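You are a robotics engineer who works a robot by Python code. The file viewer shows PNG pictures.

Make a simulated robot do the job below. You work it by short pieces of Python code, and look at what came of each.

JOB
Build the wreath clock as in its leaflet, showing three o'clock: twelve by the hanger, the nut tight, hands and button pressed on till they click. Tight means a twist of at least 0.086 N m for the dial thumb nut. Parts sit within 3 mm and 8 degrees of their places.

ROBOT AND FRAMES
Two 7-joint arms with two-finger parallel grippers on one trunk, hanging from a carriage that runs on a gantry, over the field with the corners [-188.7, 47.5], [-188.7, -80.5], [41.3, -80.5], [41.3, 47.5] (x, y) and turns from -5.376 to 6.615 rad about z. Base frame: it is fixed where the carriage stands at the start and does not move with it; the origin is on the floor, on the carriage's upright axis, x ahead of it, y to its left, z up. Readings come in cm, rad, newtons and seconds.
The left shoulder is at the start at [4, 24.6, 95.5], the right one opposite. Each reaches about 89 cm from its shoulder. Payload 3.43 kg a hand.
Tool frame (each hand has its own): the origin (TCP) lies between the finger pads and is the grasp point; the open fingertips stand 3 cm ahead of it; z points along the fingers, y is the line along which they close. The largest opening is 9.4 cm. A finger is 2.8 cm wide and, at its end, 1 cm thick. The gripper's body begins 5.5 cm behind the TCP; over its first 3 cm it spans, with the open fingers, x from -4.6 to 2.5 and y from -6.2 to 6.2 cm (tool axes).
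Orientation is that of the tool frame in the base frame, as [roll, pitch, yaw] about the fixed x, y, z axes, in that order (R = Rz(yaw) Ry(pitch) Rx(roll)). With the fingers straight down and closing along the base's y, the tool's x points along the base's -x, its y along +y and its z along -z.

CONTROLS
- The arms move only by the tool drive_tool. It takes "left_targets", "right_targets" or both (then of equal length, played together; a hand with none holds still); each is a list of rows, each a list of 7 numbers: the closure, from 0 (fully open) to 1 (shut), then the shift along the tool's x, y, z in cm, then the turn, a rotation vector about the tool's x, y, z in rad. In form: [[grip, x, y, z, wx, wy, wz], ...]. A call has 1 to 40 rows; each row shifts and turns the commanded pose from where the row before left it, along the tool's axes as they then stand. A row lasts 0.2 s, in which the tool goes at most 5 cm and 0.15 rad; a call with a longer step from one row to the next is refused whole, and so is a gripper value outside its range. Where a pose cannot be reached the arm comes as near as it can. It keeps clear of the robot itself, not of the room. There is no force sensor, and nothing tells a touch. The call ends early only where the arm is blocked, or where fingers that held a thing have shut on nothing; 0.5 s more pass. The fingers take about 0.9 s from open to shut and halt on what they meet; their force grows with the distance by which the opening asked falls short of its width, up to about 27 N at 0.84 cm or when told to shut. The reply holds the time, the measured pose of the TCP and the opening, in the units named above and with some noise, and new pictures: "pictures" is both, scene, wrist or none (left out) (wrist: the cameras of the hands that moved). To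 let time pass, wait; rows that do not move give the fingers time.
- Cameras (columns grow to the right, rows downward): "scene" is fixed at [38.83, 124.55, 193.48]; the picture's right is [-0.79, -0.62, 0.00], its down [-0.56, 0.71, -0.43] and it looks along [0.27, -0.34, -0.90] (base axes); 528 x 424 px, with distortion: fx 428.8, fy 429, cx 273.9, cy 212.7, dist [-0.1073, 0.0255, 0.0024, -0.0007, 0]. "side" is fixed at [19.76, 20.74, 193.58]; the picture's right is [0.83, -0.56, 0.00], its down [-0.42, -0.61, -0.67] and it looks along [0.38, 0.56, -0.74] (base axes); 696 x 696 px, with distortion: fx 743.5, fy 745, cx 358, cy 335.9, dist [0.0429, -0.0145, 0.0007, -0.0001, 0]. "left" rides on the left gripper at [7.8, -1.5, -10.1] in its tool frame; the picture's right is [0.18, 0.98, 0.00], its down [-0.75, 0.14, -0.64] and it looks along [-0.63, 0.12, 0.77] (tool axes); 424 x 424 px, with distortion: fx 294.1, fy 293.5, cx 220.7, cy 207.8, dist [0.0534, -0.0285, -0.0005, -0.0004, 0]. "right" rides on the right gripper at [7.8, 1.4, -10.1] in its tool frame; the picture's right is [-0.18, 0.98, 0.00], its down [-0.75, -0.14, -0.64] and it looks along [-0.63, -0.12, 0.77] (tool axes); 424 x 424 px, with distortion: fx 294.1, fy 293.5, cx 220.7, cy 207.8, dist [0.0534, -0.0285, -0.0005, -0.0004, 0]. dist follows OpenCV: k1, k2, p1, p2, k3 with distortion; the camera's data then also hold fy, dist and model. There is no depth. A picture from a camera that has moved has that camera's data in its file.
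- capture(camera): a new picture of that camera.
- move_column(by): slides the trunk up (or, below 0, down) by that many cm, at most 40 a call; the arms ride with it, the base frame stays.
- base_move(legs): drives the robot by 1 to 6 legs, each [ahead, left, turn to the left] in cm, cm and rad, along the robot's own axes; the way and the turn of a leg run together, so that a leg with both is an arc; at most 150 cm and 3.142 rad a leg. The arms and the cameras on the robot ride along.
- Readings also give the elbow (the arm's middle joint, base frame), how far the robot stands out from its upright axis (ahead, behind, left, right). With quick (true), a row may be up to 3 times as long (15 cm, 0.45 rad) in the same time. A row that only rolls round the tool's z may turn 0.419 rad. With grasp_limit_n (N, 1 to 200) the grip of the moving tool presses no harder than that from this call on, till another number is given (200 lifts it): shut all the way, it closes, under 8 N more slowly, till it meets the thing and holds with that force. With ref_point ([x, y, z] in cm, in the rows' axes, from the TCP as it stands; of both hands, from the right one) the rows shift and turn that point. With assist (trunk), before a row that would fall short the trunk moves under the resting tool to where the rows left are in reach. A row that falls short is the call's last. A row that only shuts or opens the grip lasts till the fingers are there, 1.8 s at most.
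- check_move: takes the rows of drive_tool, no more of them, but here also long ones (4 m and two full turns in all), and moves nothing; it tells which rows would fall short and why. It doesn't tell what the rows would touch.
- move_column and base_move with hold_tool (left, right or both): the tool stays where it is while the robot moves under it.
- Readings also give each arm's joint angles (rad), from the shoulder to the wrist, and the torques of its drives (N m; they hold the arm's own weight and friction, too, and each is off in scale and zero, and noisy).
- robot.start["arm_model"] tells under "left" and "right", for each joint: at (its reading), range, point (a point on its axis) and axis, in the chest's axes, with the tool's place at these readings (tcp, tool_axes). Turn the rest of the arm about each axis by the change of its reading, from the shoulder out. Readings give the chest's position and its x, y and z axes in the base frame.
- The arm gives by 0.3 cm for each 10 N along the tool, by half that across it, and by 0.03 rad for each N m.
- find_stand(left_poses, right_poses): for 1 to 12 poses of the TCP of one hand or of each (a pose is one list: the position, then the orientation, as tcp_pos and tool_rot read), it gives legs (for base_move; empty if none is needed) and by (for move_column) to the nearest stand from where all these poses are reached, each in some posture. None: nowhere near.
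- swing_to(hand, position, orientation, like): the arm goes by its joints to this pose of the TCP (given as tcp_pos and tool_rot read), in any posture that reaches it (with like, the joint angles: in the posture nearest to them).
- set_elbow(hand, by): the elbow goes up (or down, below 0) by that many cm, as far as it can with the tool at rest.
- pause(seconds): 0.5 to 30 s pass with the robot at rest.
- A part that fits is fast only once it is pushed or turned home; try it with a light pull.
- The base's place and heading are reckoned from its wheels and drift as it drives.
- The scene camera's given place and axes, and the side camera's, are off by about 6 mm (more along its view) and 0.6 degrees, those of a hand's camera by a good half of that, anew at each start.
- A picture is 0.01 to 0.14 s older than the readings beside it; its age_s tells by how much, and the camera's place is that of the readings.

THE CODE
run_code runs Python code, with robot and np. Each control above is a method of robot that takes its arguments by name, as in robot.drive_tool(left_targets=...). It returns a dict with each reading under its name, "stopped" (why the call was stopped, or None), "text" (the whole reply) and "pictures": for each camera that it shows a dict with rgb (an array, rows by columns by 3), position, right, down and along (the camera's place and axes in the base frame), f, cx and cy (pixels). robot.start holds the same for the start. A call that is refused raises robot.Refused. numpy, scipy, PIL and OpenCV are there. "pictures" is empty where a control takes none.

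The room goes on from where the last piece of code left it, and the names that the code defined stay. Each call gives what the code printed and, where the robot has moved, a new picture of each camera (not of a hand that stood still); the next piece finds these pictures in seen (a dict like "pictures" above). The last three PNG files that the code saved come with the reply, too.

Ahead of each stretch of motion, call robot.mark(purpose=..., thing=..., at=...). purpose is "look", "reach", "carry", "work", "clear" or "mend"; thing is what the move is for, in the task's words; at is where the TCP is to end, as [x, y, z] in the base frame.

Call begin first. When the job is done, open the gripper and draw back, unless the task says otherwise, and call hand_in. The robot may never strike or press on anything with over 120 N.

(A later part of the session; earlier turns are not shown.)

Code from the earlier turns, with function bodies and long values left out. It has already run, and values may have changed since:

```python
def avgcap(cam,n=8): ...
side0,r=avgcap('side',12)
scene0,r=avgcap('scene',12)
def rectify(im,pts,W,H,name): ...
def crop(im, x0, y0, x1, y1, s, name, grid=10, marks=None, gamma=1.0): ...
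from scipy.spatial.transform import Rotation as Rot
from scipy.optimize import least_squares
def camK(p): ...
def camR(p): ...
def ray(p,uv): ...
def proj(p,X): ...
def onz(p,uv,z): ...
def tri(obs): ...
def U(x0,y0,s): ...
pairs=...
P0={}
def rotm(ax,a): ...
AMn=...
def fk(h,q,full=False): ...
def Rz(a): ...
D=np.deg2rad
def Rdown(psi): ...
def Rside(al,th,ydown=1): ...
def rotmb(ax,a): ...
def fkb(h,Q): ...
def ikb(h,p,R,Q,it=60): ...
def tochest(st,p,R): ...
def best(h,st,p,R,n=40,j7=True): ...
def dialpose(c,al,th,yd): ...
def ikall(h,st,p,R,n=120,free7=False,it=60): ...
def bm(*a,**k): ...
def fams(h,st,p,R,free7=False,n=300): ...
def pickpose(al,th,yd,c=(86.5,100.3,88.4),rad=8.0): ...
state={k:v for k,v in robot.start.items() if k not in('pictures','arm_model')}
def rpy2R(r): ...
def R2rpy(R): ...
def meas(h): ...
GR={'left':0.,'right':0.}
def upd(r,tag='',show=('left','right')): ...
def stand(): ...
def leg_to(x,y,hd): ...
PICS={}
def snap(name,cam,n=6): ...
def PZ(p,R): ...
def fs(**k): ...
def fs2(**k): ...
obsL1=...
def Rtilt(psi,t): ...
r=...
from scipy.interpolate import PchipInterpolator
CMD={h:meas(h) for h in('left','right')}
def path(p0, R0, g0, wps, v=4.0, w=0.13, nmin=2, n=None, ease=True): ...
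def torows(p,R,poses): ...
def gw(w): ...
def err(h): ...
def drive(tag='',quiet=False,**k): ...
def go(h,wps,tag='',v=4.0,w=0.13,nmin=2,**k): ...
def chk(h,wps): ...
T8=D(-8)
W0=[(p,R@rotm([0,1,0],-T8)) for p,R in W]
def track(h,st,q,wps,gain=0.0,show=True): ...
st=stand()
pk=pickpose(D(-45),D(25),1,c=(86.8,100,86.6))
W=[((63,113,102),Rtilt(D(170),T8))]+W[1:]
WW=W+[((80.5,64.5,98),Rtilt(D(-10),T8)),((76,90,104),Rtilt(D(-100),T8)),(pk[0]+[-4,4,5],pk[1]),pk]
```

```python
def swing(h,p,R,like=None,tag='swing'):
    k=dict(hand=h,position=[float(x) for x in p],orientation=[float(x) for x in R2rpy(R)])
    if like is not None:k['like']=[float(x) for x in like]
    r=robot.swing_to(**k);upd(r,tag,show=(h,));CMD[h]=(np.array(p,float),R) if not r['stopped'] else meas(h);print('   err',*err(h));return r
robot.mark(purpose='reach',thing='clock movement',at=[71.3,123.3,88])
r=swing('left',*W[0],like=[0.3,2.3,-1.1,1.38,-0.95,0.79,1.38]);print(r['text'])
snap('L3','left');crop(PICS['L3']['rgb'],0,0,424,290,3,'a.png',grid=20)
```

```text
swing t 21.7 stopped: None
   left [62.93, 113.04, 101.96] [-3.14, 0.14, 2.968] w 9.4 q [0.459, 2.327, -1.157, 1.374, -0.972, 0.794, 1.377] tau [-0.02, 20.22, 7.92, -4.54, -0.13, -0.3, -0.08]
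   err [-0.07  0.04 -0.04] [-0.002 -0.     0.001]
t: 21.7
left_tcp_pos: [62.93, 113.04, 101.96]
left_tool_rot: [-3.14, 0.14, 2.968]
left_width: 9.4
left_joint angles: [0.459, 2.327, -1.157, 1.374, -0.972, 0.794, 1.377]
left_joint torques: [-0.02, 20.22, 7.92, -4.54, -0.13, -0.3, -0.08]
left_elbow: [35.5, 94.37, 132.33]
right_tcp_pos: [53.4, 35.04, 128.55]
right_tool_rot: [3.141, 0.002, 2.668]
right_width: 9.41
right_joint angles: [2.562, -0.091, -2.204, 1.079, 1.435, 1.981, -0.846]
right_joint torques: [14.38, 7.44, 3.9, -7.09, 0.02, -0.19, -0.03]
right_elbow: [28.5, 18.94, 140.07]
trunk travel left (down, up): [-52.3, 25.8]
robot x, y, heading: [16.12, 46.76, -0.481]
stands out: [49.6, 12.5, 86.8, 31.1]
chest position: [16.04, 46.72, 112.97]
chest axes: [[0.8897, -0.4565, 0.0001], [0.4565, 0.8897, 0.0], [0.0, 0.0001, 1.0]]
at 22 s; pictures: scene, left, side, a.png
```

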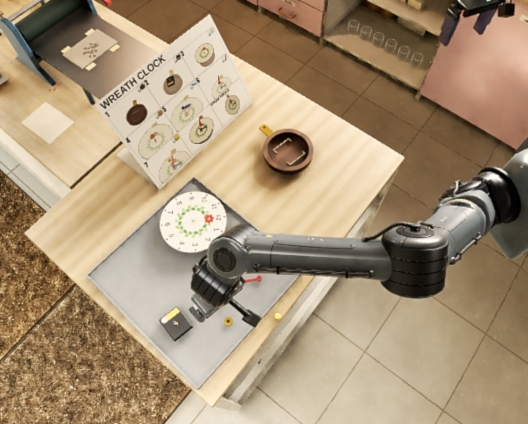

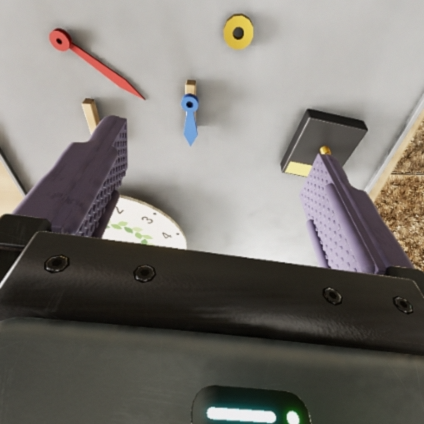

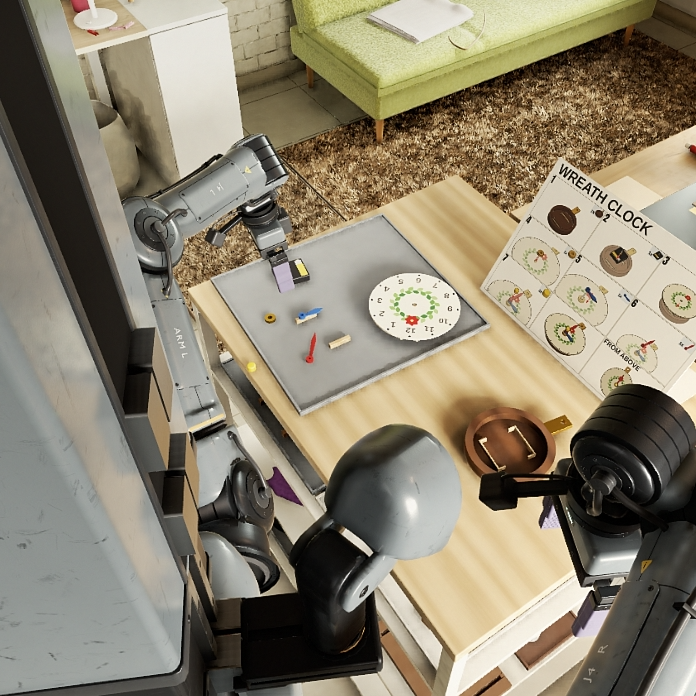

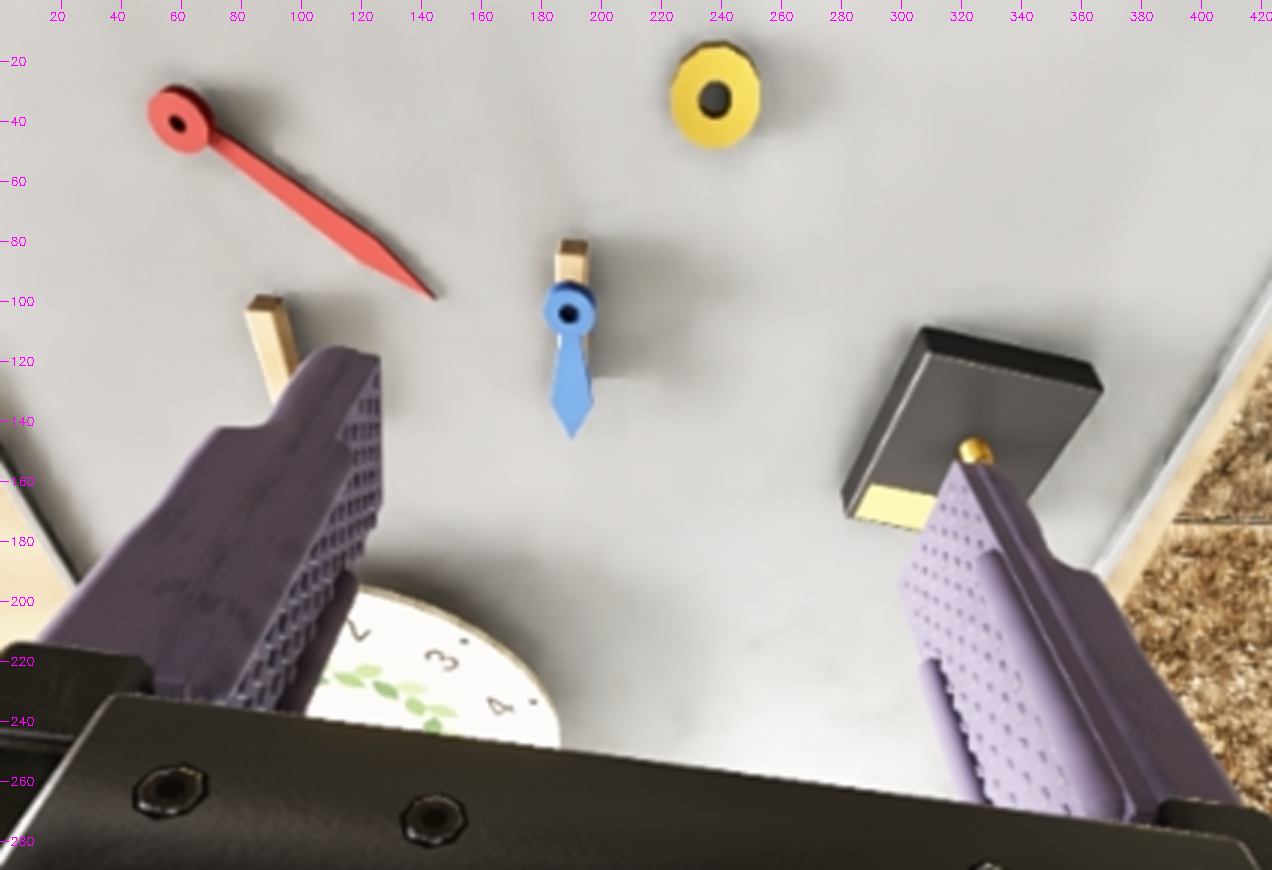

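```python
snap('S3','scene');snap('D3','side')
for n,p in PICS.items():
    if p['cam'] in('left','right'):
        h=p['cam'];t=np.array(p['state'][h+'_tcp_pos']);R=rpy2R(p['state'][h+'_tool_rot'])
        print(n,R.T@(p['position']-t),Rot.from_matrix(R.T@camR(p)).as_rotvec().round(4))
crop(PICS['L3']['rgb'],40,5,260,155,6,'a.png')
crop(PICS['L3']['rgb'],270,100,380,210,10,'b.png',gamma=.7)
crop(PICS['L3']['rgb'],90,105,200,255,8,'c.png',gamma=.7)
```

```text
L0 [  7.809  -1.519 -10.129] [-0.578 -0.48   1.326]
R0 [  7.681   1.44  -10.031] [-0.505 -0.607  1.677]
L1 [  7.642  -1.499 -10.205] [-0.58  -0.486  1.324]
R1 [  7.781   1.55  -10.161] [-0.506 -0.607  1.676]
L2 [  7.675  -1.566 -10.229] [-0.582 -0.48   1.325]
L3 [  7.668  -1.463 -10.117] [-0.579 -0.483  1.325]
at 22 s; pictures: a.png, b.png, c.png
```

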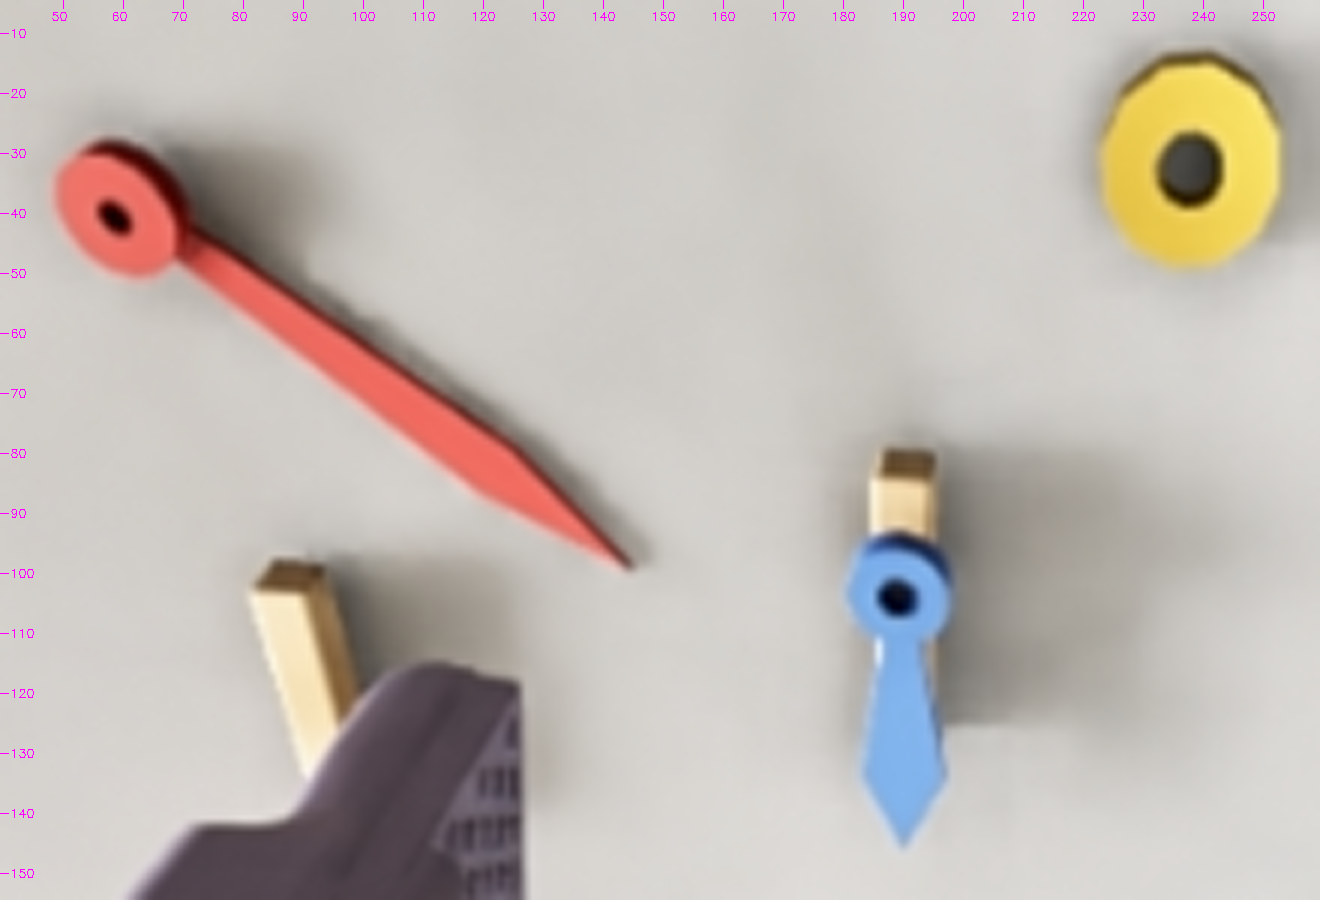

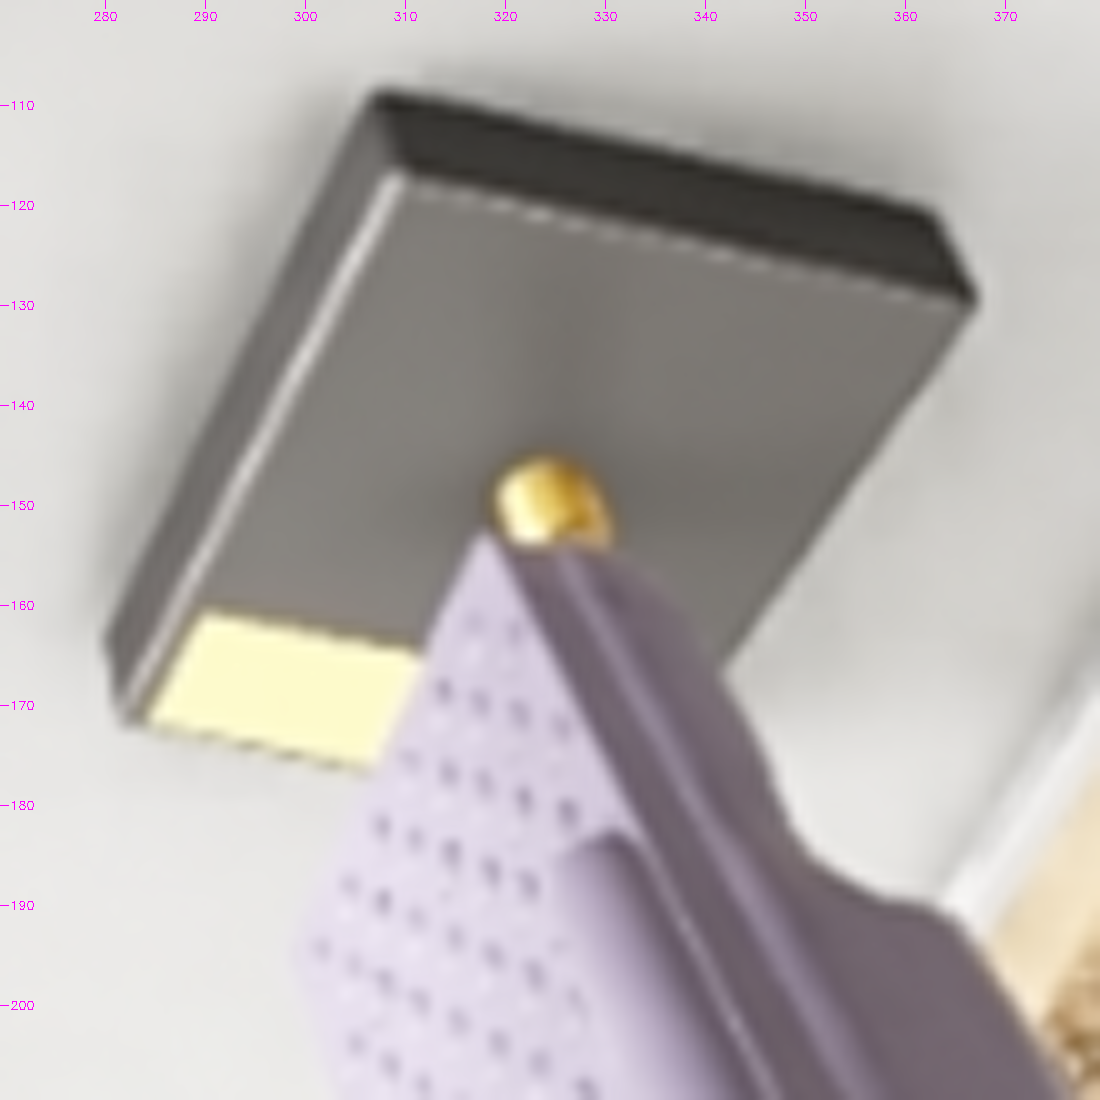

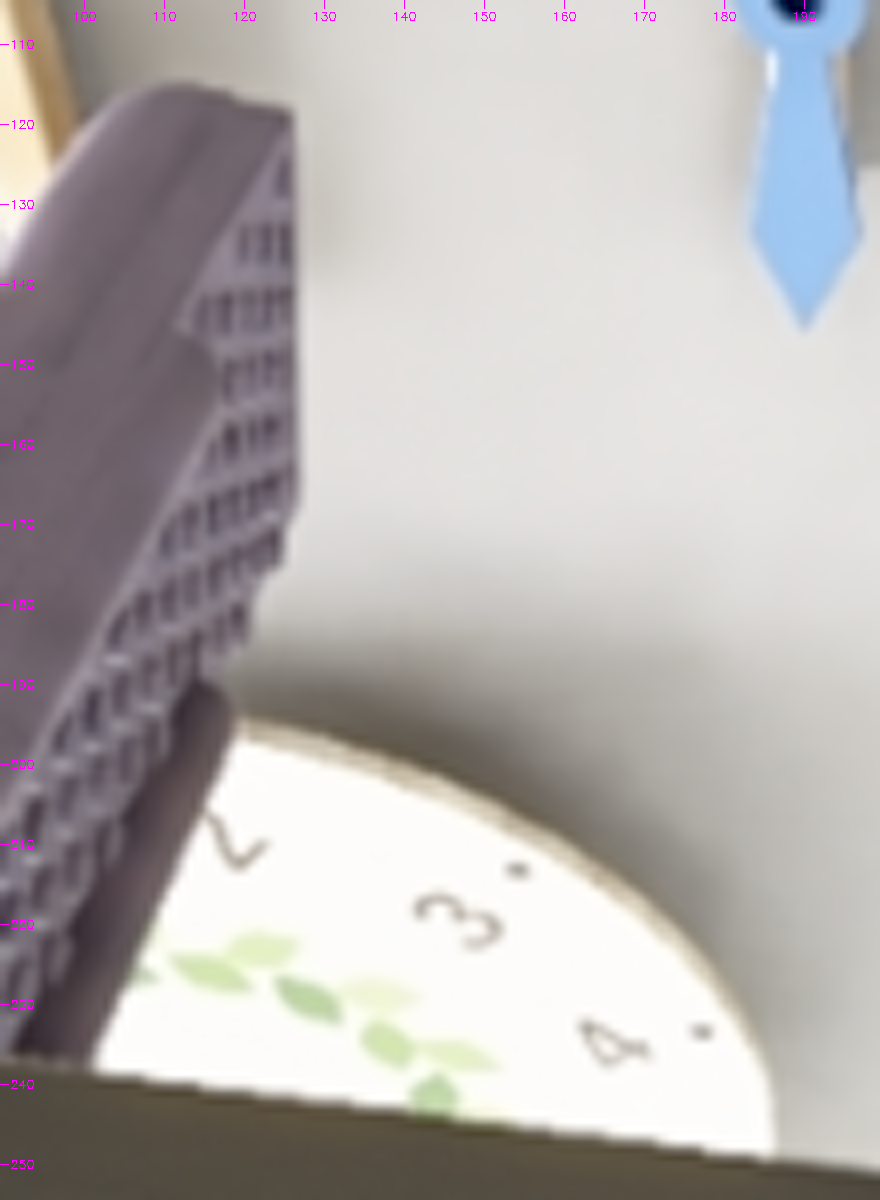

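```python
from scipy.sparse import lil_matrix
scene0['cam']='scene';side0['cam']='side';PICS['S0']=scene0;PICS['D0']=side0
EPOCH={'L0':'e0','R0':'e0','L1':'e1','R1':'e1'}   # others default to 'ref'
OBS={}
def add(pic,d,s=0.5):
    for k,uv in d.items(): OBS[(pic,k)]=(np.array(uv,float),s)
for k,(a,b) in pairs.items():
    s=0.3 if k[0]=='d' or k in('flower','nut') else 0.7
    add('S0',{k:a},s);add('D0',{k:b},s)
add('L1',obsL1,0.7)
l2=U(110,0,4)
add('L2',{'d12':l2(899,234),'d1':l2(998,139),'d2':l2(1122,95),'d3':l2(1227,123),'d11':l2(852,346),'d10':l2(860,442),'d9':l2(917,503),'d8':l2(1004,521),'d7':l2(1105,493),'d6':l2(1200,422),'dialc':l2(1054,332),'flower':l2(979,284),'hanghole':l2(288,634)},0.3)
add('L2',{'br1':l2(324,481),'br2':l2(193,497),'br3':l2(151,334),'br4':l2(292,317)},0.8)
a=U(40,5,6);b=U(270,100,10);c=U(90,105,8)
add('L3',{'nut':a(1190,169),'hourhub':a(898,597),'minhub':a(114,217),'d3':c(518,870),'d4':c(702,1032)},0.3)
add('L3',{'hourtip':a(903,851),'mintip':a(636,571),'mv1':b(980,300),'mv2':b(395,171),'mv3':b(118,724)},0.8)
for k,a_,b_ in [('tabA',(404.5,157),(455,657))]:
    add('S0',{k:a_},1);add('D0',{k:b_},1.5)
add('L0',{'tabA':(144,161)},1)
TOOLOBS={'left':[((1.4,-4.7,3),(125.8,117.7)),((-1.4,-4.7,3),(126.7,167)),((1.4,4.7,3),(318,152)),((-1.4,4.7,3),(298.5,194))],
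 'right':[((1.4,-4.7,3),(122.7,141)),((-1.4,-4.7,3),(143,187.5)),((1.4,4.7,3),(334.5,103.5)),((-1.4,4.7,3),(330,154))]}
HEs={'left':[],'right':[]}
def he_nom(h):
    L=[(rpy2R(p['state'][h+'_tool_rot']),np.array(p['state'][h+'_tcp_pos']),p) for p in PICS.values() if p['cam']==h]
    t=np.mean([R.T@(p['position']-x) for R,x,p in L]+[np.array([7.8,-1.5,-10.1] if h=='left' else [7.8,1.4,-10.1])]*3,0)
    return t,Rot.from_matrix([R.T@camR(p) for R,x,p in L]).mean().as_matrix()
def mkcam(p,pos,R):
    q=dict(p);q['position']=pos;q['right'],q['down'],q['along']=R.T;return q
def rv(v): return Rot.from_rotvec(v).as_matrix()
CAL={'scene':np.zeros(6),'side':np.zeros(6),'left':np.zeros(6),'right':np.zeros(6)};PTS=dict(P0)
def cc(n,C=None,own=True):
    C=C or CAL;p=PICS[n];d=C[p['cam']];R=camR(p);pos=np.array(p['position'])+R@d[:3];R=R@rv(d[3:])
    if own and 'pic'+n in C: e=C['pic'+n];pos=pos+e[:3];R=rv(e[3:])@R
    ep=EPOCH.get(n)
    if ep and ep in C:
        e=C[ep];o=np.array([16,47,0.]);M=Rz(e[2]);pos=o+M@(pos-o)+[e[0],e[1],0];R=M@R
    return mkcam(p,pos,R)
def toolcam(h,C=None):
    C=C or CAL;t,R=HE[h];d=C[h];return mkcam(PICS['L0' if h=='left' else 'R0'],t+R@d[:3],R@rv(d[3:]))
def toolpose(n):
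    p=PICS[n];t,R=HE[p['cam']];Rt=camR(p)@R.T;return np.array(p['position'])-Rt@t,Rt
EXTRA=[]
def bundle(show=True,tipsig=2.0):
    global HE
    HE={h:he_nom(h) for h in('left','right')}
    cnt={}
    for (n,k) in OBS: cnt[k]=cnt.get(k,0)+1
    ks=[k for k in cnt if cnt[k]>1];pics=sorted({n for n,k in OBS})
    blocks={'scene':[.7]*3+[.012]*3,'side':[.7]*3+[.012]*3,'left':[.3]*3+[.006]*3,'right':[.3]*3+[.006]*3}
    for n in pics:
        if n in EPOCH: blocks[EPOCH[n]]=[.5,.5,.01]
        if PICS[n]['cam'] in('left','right'): blocks['pic'+n]=[.015]*3+[.0004]*3
    for k in ks:
        if k not in PTS: PTS[k]=tri([(cc(n),OBS[(n,kk)][0]) for n,kk in OBS if kk==k])[0]
    x0=np.concatenate([CAL.get(b,np.zeros(len(s))) for b,s in blocks.items()]+[PTS[k] for k in ks]);sig=np.concatenate(list(blocks.values()))
    by={n:[k for k in ks if (n,k) in OBS] for n in pics}
    def un(x):
        C={};i=0
        for b,s in blocks.items(): C[b]=x[i:i+len(s)];i+=len(s)
        return C,dict(zip(ks,x[i:].reshape(-1,3)))
    def f(x):
        C,P=un(x);r=[x[:len(sig)]/sig]
        for n in pics:
            if by[n]: r.append(((proj(cc(n,C),[P[k] for k in by[n]])-[OBS[(n,k)][0] for k in by[n]])/np.array([OBS[(n,k)][1] for k in by[n]])[:,None]).ravel())
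        for h,L in TOOLOBS.items(): r.append(((proj(toolcam(h,C),[a for a,b in L])-[b for a,b in L])/tipsig).ravel())
        z=np.array([P['d%d'%i][2] for i in range(1,13)]);r.append((z-z.mean())/0.03)
        for g in EXTRA: r.append(np.ravel(g(P)))
        return np.concatenate(r)
    s=least_squares(f,x0,x_scale=np.r_[sig,np.ones(3*len(ks))*.3],loss='soft_l1',f_scale=2)
    C,P=un(s.x);CAL.update(C);PTS.update(P);sd=np.sqrt(np.diag(np.linalg.inv(s.jac.T@s.jac)));Cs,Ps=un(sd)
    print('cost',s.cost,len(s.fun)-len(s.x))
    for b in blocks:
        if not b.startswith('pic'): print(b,C[b].round(4),'+-',Cs[b].round(4))
    for h,L in TOOLOBS.items(): print(h,'tips',(proj(toolcam(h),[a for a,b in L])-[b for a,b in L]).round(1).tolist())
    if show:
        for k in ks:
            if show is True or k in show: print(k,P[k].round(2),Ps[k].round(2),{n:(proj(cc(n),P[k])[0]-OBS[(n,k)][0]).round(1).tolist() for n in pics if (n,k) in OBS})
bundle()
```

```text
cost 21.707702182443008 148
scene [-0.203 -0.167  0.29   0.006  0.006  0.004] +- [0.513 0.538 0.277 0.004 0.005 0.003]
side [-0.044  0.38   0.036 -0.005 -0.004 -0.003] +- [0.469 0.461 0.322 0.003 0.003 0.003]
left [ 0.049  0.087 -0.008  0.001  0.002 -0.002] +- [0.064 0.075 0.134 0.003 0.003 0.002]
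right [-0.354  0.384  1.095 -0.003 -0.002  0.001] +- [0.103 0.105 0.14  0.006 0.006 0.005]
e0 [ 0.011 -0.001 -0.   ] +- [0.295 0.339 0.009]
e1 [-0.108  0.039  0.001] +- [0.165 0.236 0.002]
left tips [[0.2, -0.7], [0.4, 1.0], [-0.1, -0.8], [-0.6, 0.8]]
right tips [[0.5, -1.2], [1.6, 0.5], [-1.7, -1.6], [-0.7, 4.8]]
nut [ 61.35 113.86  86.96] [0.12 0.06 0.19] {'D0': [-0.0, 0.0], 'L1': [0.3, -0.1], 'L3': [-0.0, 0.0], 'S0': [-0.1, 0.0]}
hourhub [ 66.44 110.06  87.9 ] [0.14 0.07 0.2 ] {'D0': [-0.1, 0.1], 'L1': [-0.1, 0.0], 'L3': [-0.0, 0.0], 'S0': [0.1, 0.6]}
hourtip [ 71.03 109.78  87.47] [0.16 0.09 0.21] {'D0': [-0.2, -0.1], 'L1': [-0.2, 0.2], 'L3': [-0.0, -0.1], 'S0': [-0.1, -0.0]}
minhub [ 62.27 100.48  86.92] [0.12 0.09 0.18] {'D0': [0.0, 0.1], 'L1': [0.1, 0.3], 'L3': [0.0, -0.0], 'S0': [-0.0, -0.2]}
mintip [ 66.92 106.01  86.43] [0.15 0.09 0.21] {'D0': [0.4, -0.2], 'L1': [0.4, 0.0], 'L3': [-0.2, -0.5], 'S0': [-0.5, -0.2]}
button [ 52.52 105.25  86.74] [0.14 0.16 0.29] {'D0': [0.1, 0.0], 'L1': [0.1, 0.1], 'S0': [0.1, 0.1]}
mv1 [ 68.44 125.59  87.91] [0.19 0.15 0.27] {'D0': [-0.0, -0.5], 'L1': [0.4, -0.3], 'L3': [-0.4, -0.3], 'S0': [-0.5, -0.1]}
mv2 [ 67.33 120.28  87.92] [0.18 0.11 0.26] {'D0': [-0.2, 0.5], 'L1': [0.2, -0.2], 'L3': [0.1, 0.3], 'S0': [-0.1, -0.2]}
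mv3 [ 73.6  119.02  87.86] [0.2  0.12 0.24] {'D0': [-0.2, 0.2], 'L1': [-0.4, 0.6], 'L3': [0.4, 0.0], 'S0': [0.5, -0.1]}
mv4 [ 74.69 124.37  88.01] [0.2  0.19 0.3 ] {'D0': [-0.2, -0.4], 'L1': [-0.5, -0.4], 'S0': [-0.1, 0.0]}
dialc [85.88 99.38 88.68] [0.16 0.11 0.18] {'D0': [0.1, 0.2], 'L1': [-0.1, -0.3], 'L2': [0.3, 0.1], 'S0': [0.2, -0.0]}
d12 [80.07 93.26 88.72] [0.15 0.1  0.14] {'D0': [-0.0, -0.1], 'L2': [0.0, 0.0], 'S0': [0.1, -0.1]}
d3 [ 79.7  105.2   88.72] [0.14 0.09 0.14] {'D0': [0.0, 0.0], 'L2': [-0.1, -0.1], 'L3': [0.1, 0.1], 'S0': [0.0, 0.0]}
d6 [ 91.69 105.57  88.72] [0.17 0.12 0.14] {'D0': [0.1, -0.2], 'L2': [-0.0, -0.1], 'S0': [0.1, 0.1]}
d9 [92.03 93.62 88.72] [0.17 0.12 0.14] {'D0': [-0.1, -0.1], 'L2': [-0.1, 0.2], 'S0': [0.0, 0.2]}
d1 [77.78 96.98 88.72] [0.14 0.09 0.14] {'D0': [0.1, -0.0], 'L2': [0.0, -0.0], 'S0': [0.1, 0.0]}
d2 [ 77.63 101.36  88.72] [0.14 0.09 0.14] {'D0': [-0.1, 0.1], 'L2': [-0.0, 0.1], 'S0': [-0.1, 0.0]}
d4 [ 83.42 107.51  88.73] [0.16 0.1  0.14] {'D0': [0.1, -0.0], 'L3': [0.0, -0.1], 'S0': [0.1, 0.1]}
d5 [ 87.77 107.65  88.72] [0.16 0.12 0.14] {'D0': [-0.1, 0.0], 'S0': [-0.1, -0.1]}
d7 [ 93.98 101.83  88.72] [0.17 0.12 0.14] {'D0': [0.0, 0.0], 'L2': [-0.0, -0.0], 'S0': [-0.0, 0.1]}
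d8 [94.11 97.46 88.72] [0.17 0.12 0.14] {'D0': [-0.1, -0.0], 'L2': [-0.0, 0.1], 'S0': [0.0, 0.1]}
d10 [88.3  91.31 88.72] [0.16 0.11 0.14] {'D0': [-0.2, 0.1], 'L2': [0.1, 0.1], 'S0': [0.0, -0.3]}
d11 [83.93 91.22 88.72] [0.15 0.1  0.14] {'D0': [0.1, 0.1], 'L2': [0.1, -0.1], 'S0': [-0.0, -0.1]}
flower [82.95 96.32 88.66] [0.16 0.11 0.18] {'D0': [0.1, -0.1], 'L1': [0.0, -0.1], 'L2': [-0.1, -0.1], 'S0': [-0.1, -0.0]}
hanghole [90.37 62.97 88.32] [0.23 0.14 0.25] {'D0': [0.2, 0.0], 'L1': [0.3, 0.2], 'L2': [-0.0, -0.0], 'S0': [0.1, -0.1]}
br1 [83.62 67.34 87.38] [0.23 0.14 0.28] {'D0': [-0.1, -0.1], 'L1': [-0.6, 0.0], 'L2': [0.1, -0.2], 'S0': [-0.3, 0.0]}
br2 [82.56 61.13 87.39] [0.23 0.15 0.28] {'D0': [0.1, -0.2], 'L1': [-0.3, -0.0], 'L2': [0.1, -0.6], 'S0': [-0.3, -0.1]}
br3 [75.45 62.34 87.25] [0.21 0.14 0.27] {'D0': [-0.2, 0.1], 'L1': [0.1, -0.1], 'L2': [-0.1, 0.4], 'S0': [-0.1, -0.1]}
br4 [76.38 68.49 87.43] [0.2  0.13 0.27] {'D0': [0.0, 0.0], 'L1': [0.2, 0.1], 'L2': [-0.3, 0.0], 'S0': [-0.1, 0.1]}
tabA [51.34 43.58 85.3 ] [0.28 0.22 0.48] {'D0': [0.1, -0.0], 'L0': [-0.0, 0.0], 'S0': [0.1, 0.1]}
at 22 s; pictures: none, as the robot has not moved
```

```python
for t in(0,-4,-8):
    R=Rtilt(D(168.8),D(t));tip=np.array([71.0,122.3,86.7]);g=tip-3*R[:,2]
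    print(t);chk('left',[(g-6*R[:,2],R),(g+[.3,.4,-.3],R),(g+[-1,-2,7],R),((72,100,99),Rtilt(D(110),D(t))),((76,82,98),Rtilt(D(50),D(t))),((79.5,64.8,95),Rtilt(D(-9),D(t))),((79.5,64.8,89),Rtilt(D(-9),D(t)))])
```

```text
0
every row is in reach
-4
every row is in reach
-8
every row is in reach
at 22 s; pictures: scene, side
```

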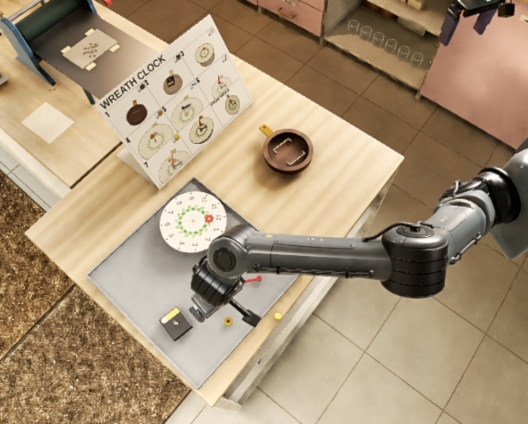

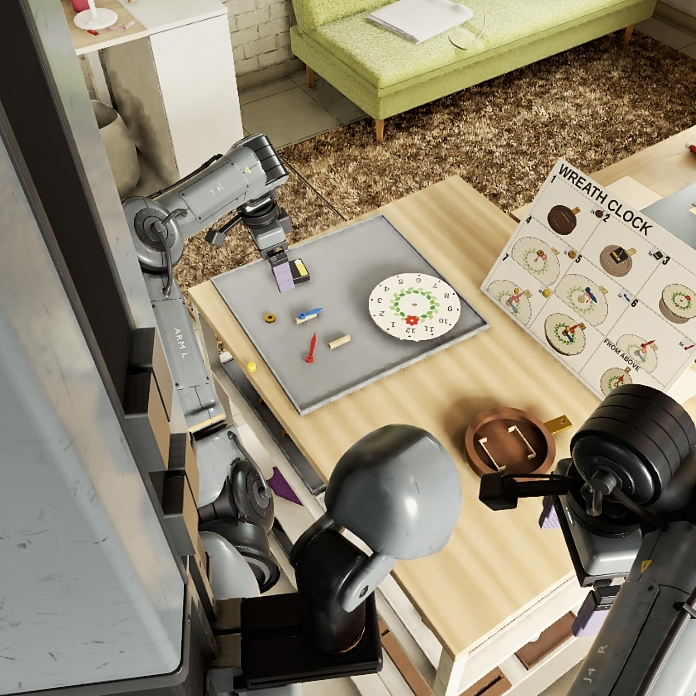

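```python
Rm=Rdown(D(168.8))
robot.mark(purpose='reach',thing='clock movement',at=[71.0,122.3,89.7])
r=go('left',[((70.2,121.4,96.0),Rm,gw(7.6)),((71.0,122.3,93.2),Rm,gw(7.6))],'above mv',v=3)
snap('L4','left');crop(PICS['L4']['rgb'],110,50,330,250,6,'a.png',gamma=.7)
```

```text
above mv t 23.6 stopped: None
   left [70.86, 122.31, 93.27] [3.142, 0.001, 2.951] w 7.6 q [-0.606, 1.869, -0.803, 0.49, -0.515, 1.292, 1.562] tau [5.76, 23.0, -0.79, -6.91, -0.38, -0.41, -0.16]
   err left [-0.14  0.01  0.07] [-0.001 -0.001  0.005]
at 24 s; pictures: scene, left, side, a.png
```

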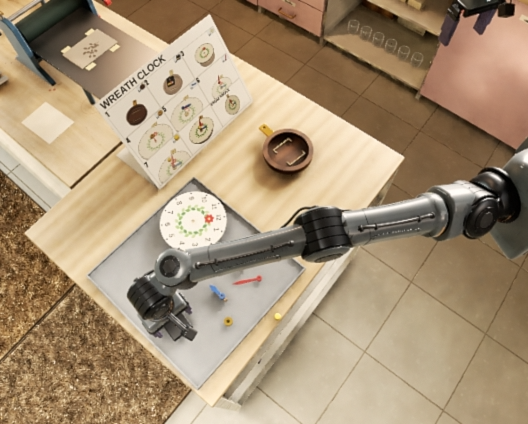

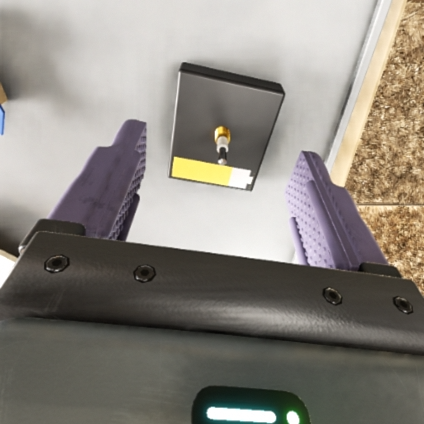

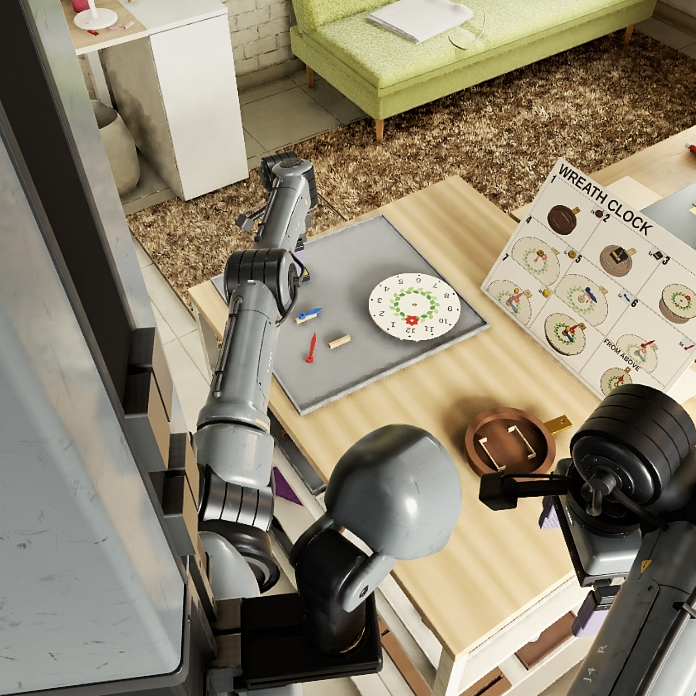

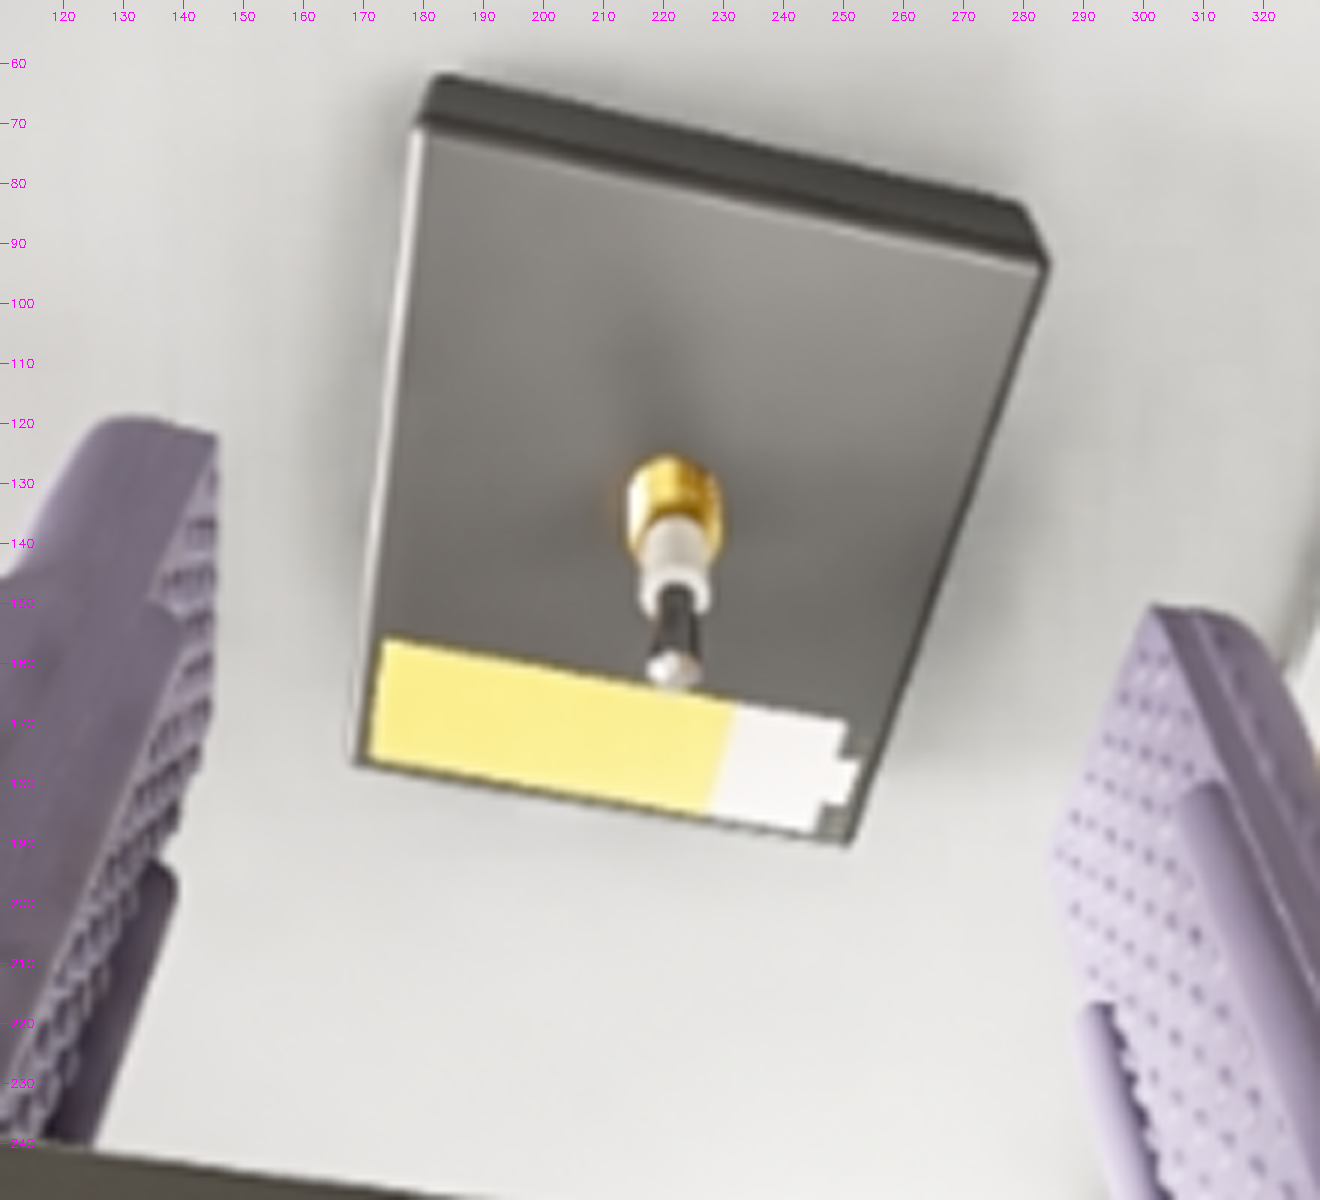

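```python
a=U(110,50,6);b=U(270,100,10)
add('L4',{'mv2':a(414,124),'mv1':a(1052,266),'mv3':a(350,768),'mv4':a(851,849),'mv2b':a(434,69),'mv1b':a(1026,202)},0.7)
add('L4',{'bat1':a(384,637),'bat2':a(368,757)},0.3)
add('L3',{'bat1':b(202,609),'bat2':b(145,721)},0.3)
add('L3',{'mv2b':b(374,87),'mv1b':b(937,208)},0.7)
TOOLOBS['left']+=[((1.4,-3.8,3),a(217,434)),((1.4,3.8,3),a(1152,602))]
TOOLOBS['right'][3]=((-1.4,4.7,3),(330.5,158.5))
EXTRA[:]=[lambda P:(np.array([P[k][2] for k in('mv1','mv2','mv3','mv4','bat1')])-P['bat2'][2])/0.03,lambda P:np.r_[(P['mv1']-P['mv1b'])[:2],(P['mv2']-P['mv2b'])[:2]]/0.03]
bundle(show=['mv1','mv2','mv3','mv4','mv1b','mv2b','bat1','bat2','nut','d3','br1','mintip'])
c=np.mean([PTS[k] for k in('mv1','mv2','mv3','mv4')],0);d=PTS['mv1']+PTS['mv2']-PTS['mv3']-PTS['mv4'];e=PTS['mv1']-PTS['mv2']-PTS['mv3']+PTS['mv4']
print(c,np.degrees(np.arctan2(d[1],d[0])),np.linalg.norm(d)/2,np.linalg.norm(e)/2,toolpose('L4')[0])
```

```text
cost 24.931333229716248 173
scene [-0.067 -0.301  0.213  0.005  0.004  0.002] +- [0.504 0.535 0.253 0.004 0.004 0.003]
side [ 0.     0.46  -0.062 -0.004 -0.004 -0.004] +- [0.45  0.461 0.308 0.003 0.003 0.003]
left [-0.011 -0.019  0.047 -0.003  0.005 -0.003] +- [0.052 0.058 0.108 0.002 0.002 0.001]
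right [-0.354  0.35   1.125 -0.003 -0.002 -0.001] +- [0.103 0.101 0.137 0.006 0.006 0.005]
e0 [ 0.028 -0.079 -0.001] +- [0.292 0.338 0.009]
e1 [-0.162 -0.165  0.001] +- [0.154 0.214 0.002]
left tips [[-0.1, -0.4], [0.1, 1.4], [0.5, -0.4], [-0.2, 1.3], [0.0, -0.9], [-0.3, -1.2]]
right tips [[0.4, -0.6], [1.5, 1.1], [-1.3, -0.8], [-0.9, 1.2]]
nut [ 61.4  113.86  86.9 ] [0.08 0.05 0.16] {'D0': [-0.0, 0.0], 'L1': [0.3, -0.2], 'L3': [-0.0, 0.0], 'S0': [-0.0, 0.0]}
mintip [ 67.   106.02  86.37] [0.12 0.08 0.18] {'D0': [0.4, -0.2], 'L1': [0.4, -0.0], 'L3': [-0.1, -0.4], 'S0': [-0.5, -0.2]}
mv1 [ 68.52 125.72  87.84] [0.08 0.06 0.12] {'D0': [-0.1, -0.8], 'L1': [0.5, -0.2], 'L3': [0.7, 0.1], 'L4': [-0.3, -0.3], 'S0': [-0.9, 0.1]}
mv2 [ 67.37 120.34  87.85] [0.07 0.05 0.12] {'D0': [-0.3, 0.5], 'L1': [0.2, -0.3], 'L3': [0.6, 0.1], 'L4': [0.0, -0.1], 'S0': [-0.1, -0.1]}
mv3 [ 73.7  119.05  87.85] [0.09 0.06 0.12] {'D0': [-0.1, 0.0], 'L1': [-0.6, 0.7], 'L3': [0.4, 0.6], 'L4': [0.0, -0.4], 'S0': [0.4, -0.3]}
mv4 [ 74.82 124.43  87.85] [0.1  0.06 0.12] {'D0': [0.0, -0.2], 'L1': [-0.9, -0.5], 'L4': [0.1, -0.1], 'S0': [-0.2, -0.0]}
d3 [ 79.8  105.23  88.67] [0.09 0.07 0.11] {'D0': [0.1, 0.0], 'L2': [-0.1, -0.1], 'L3': [0.1, 0.1], 'S0': [0.1, 0.0]}
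br1 [83.79 67.34 87.31] [0.2  0.12 0.27] {'D0': [-0.1, -0.1], 'L1': [-0.5, 0.0], 'L2': [0.0, -0.2], 'S0': [-0.3, 0.0]}
mv2b [ 67.36 120.35  86.36] [0.07 0.05 0.17] {'L3': [-0.0, -0.6], 'L4': [-0.2, 0.6]}
mv1b [ 68.51 125.73  86.31] [0.08 0.06 0.17] {'L3': [0.0, -0.3], 'L4': [-0.3, 0.4]}
bat1 [ 72.15 119.57  87.84] [0.08 0.05 0.12] {'L3': [0.0, 0.2], 'L4': [-0.0, -0.1]}
bat2 [ 73.59 119.25  87.85] [0.08 0.05 0.12] {'L3': [-0.1, 0.1], 'L4': [0.1, -0.1]}
[ 71.104 122.386  87.848] 168.4522050859716 6.44234891501549 5.501914821390722 [ 70.99  122.399  93.339]
at 24 s; pictures: none, as the robot has not moved
```

```python
Rm=Rdown(D(168.3));g=np.array([71.1,122.35,89.6])
ps=path(*CMD['left'],GR['left'],[(g,Rm,gw(7.0))],v=1.5)+[(g,Rm,1.0)]
r=drive('grip mv',left=ps)
snap('L5','left');print(toolpose('L5')[0])
```

```text
grip mv t 25.8 stopped: None
   left [71.18, 122.36, 89.59] [-3.141, 0.001, 2.935] w 5.5 q [-0.705, 1.826, -0.719, 0.492, -0.41, 1.248, 1.641] tau [5.57, 20.86, -0.76, -6.82, -0.34, -0.29, -0.13]
   err left [ 0.08  0.01 -0.01] [-0.001 -0.001 -0.002]
[ 71.136 122.338  89.569]
at 26 s; pictures: scene, left, side
```

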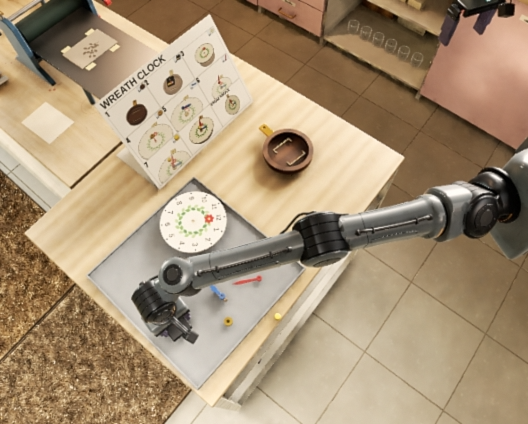

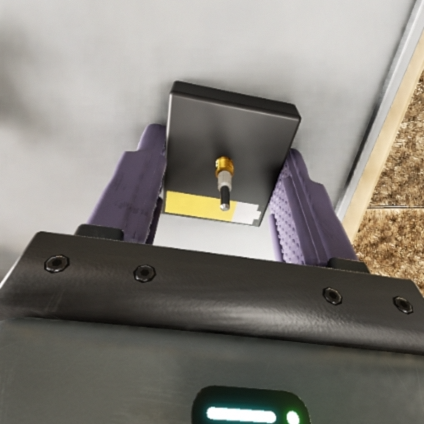

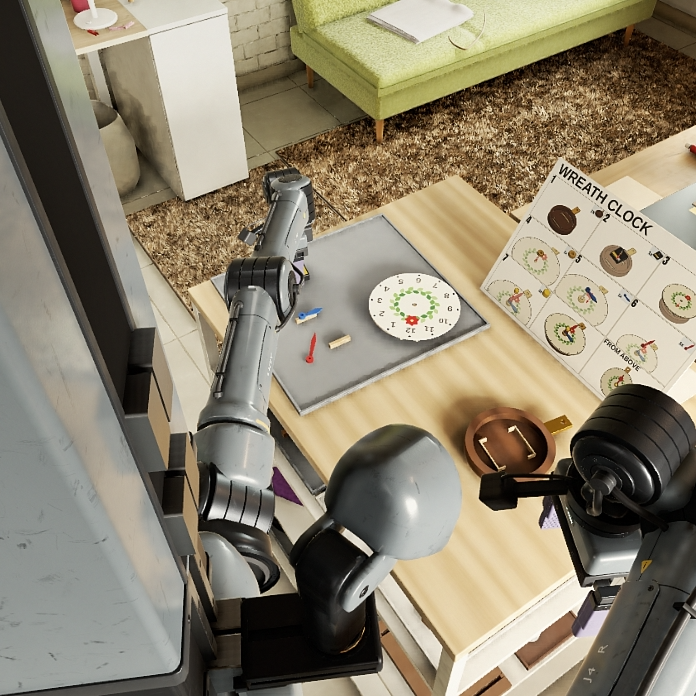

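```python
robot.mark(purpose='carry',thing='clock movement',at=[79.6,64.8,89.4])
Wc=[((70.9,121.8,93.5),Rm,1),((71,112,98),Rdown(D(135)),1),((74,92,100),Rdown(D(75)),1),((78.3,68,100),Rdown(D(5)),1)]
r=go('left',Wc,'carry mv')
snap('L6','left');crop(PICS['L6']['rgb'],120,0,380,230,5,'a.png',gamma=.7)
crop(PICS['L5']['rgb'],140,70,320,235,7,'b.png',gamma=.7)
```

```text
carry mv t 30.1 stopped: stopped in row 20 (left hand): the held thing left the tool; the commanded pose is now the measured one
   left [76.94, 75.16, 99.88] [-3.137, -0.002, 0.442] w 4.32 q [-0.243, 2.356, -0.087, 1.772, -1.002, 0.658, -0.192] tau [12.47, 14.17, 7.66, -4.68, -0.27, -0.23, -0.17]
   err left [-1.36  7.16 -0.12] [ 0.005 -0.001  0.355]
t: 30.1
left_tcp_pos: [76.94, 75.16, 99.88]
left_tool_rot: [-3.137, -0.002, 0.442]
left_width: 4.32
left_joint angles: [-0.243, 2.356, -0.087, 1.772, -1.002, 0.658, -0.192]
left_joint torques: [12.47, 14.17, 7.66, -4.68, -0.27, -0.23, -0.17]
left_elbow: [49.32, 84.59, 135.15]
right_tcp_pos: [53.4, 35.05, 128.54]
right_tool_rot: [-3.141, 0.002, 2.668]
right_width: 9.41
right_joint angles: [2.562, -0.093, -2.206, 1.079, 1.44, 1.979, -0.843]
right_joint torques: [14.25, 7.3, 3.97, -6.45, 0.08, -0.28, -0.05]
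right_elbow: [28.5, 18.94, 140.07]
left joints allow a turn about the tool's z of: [2.967, -3.316]
trunk travel left (down, up): [-52.3, 25.8]
robot x, y, heading: [16.12, 46.76, -0.481]
stands out: [49.6, 9.4, 62.7, 31.0]
chest position: [15.9, 46.78, 113.03]
chest axes: [[0.8898, -0.4564, 0.0], [0.4564, 0.8898, 0.0001], [0.0, -0.0001, 1.0]]
stopped in row 20 (left hand): the held thing left the tool; the commanded pose is now the measured one
at 30 s; pictures: scene, left, side, a.png, b.png
```

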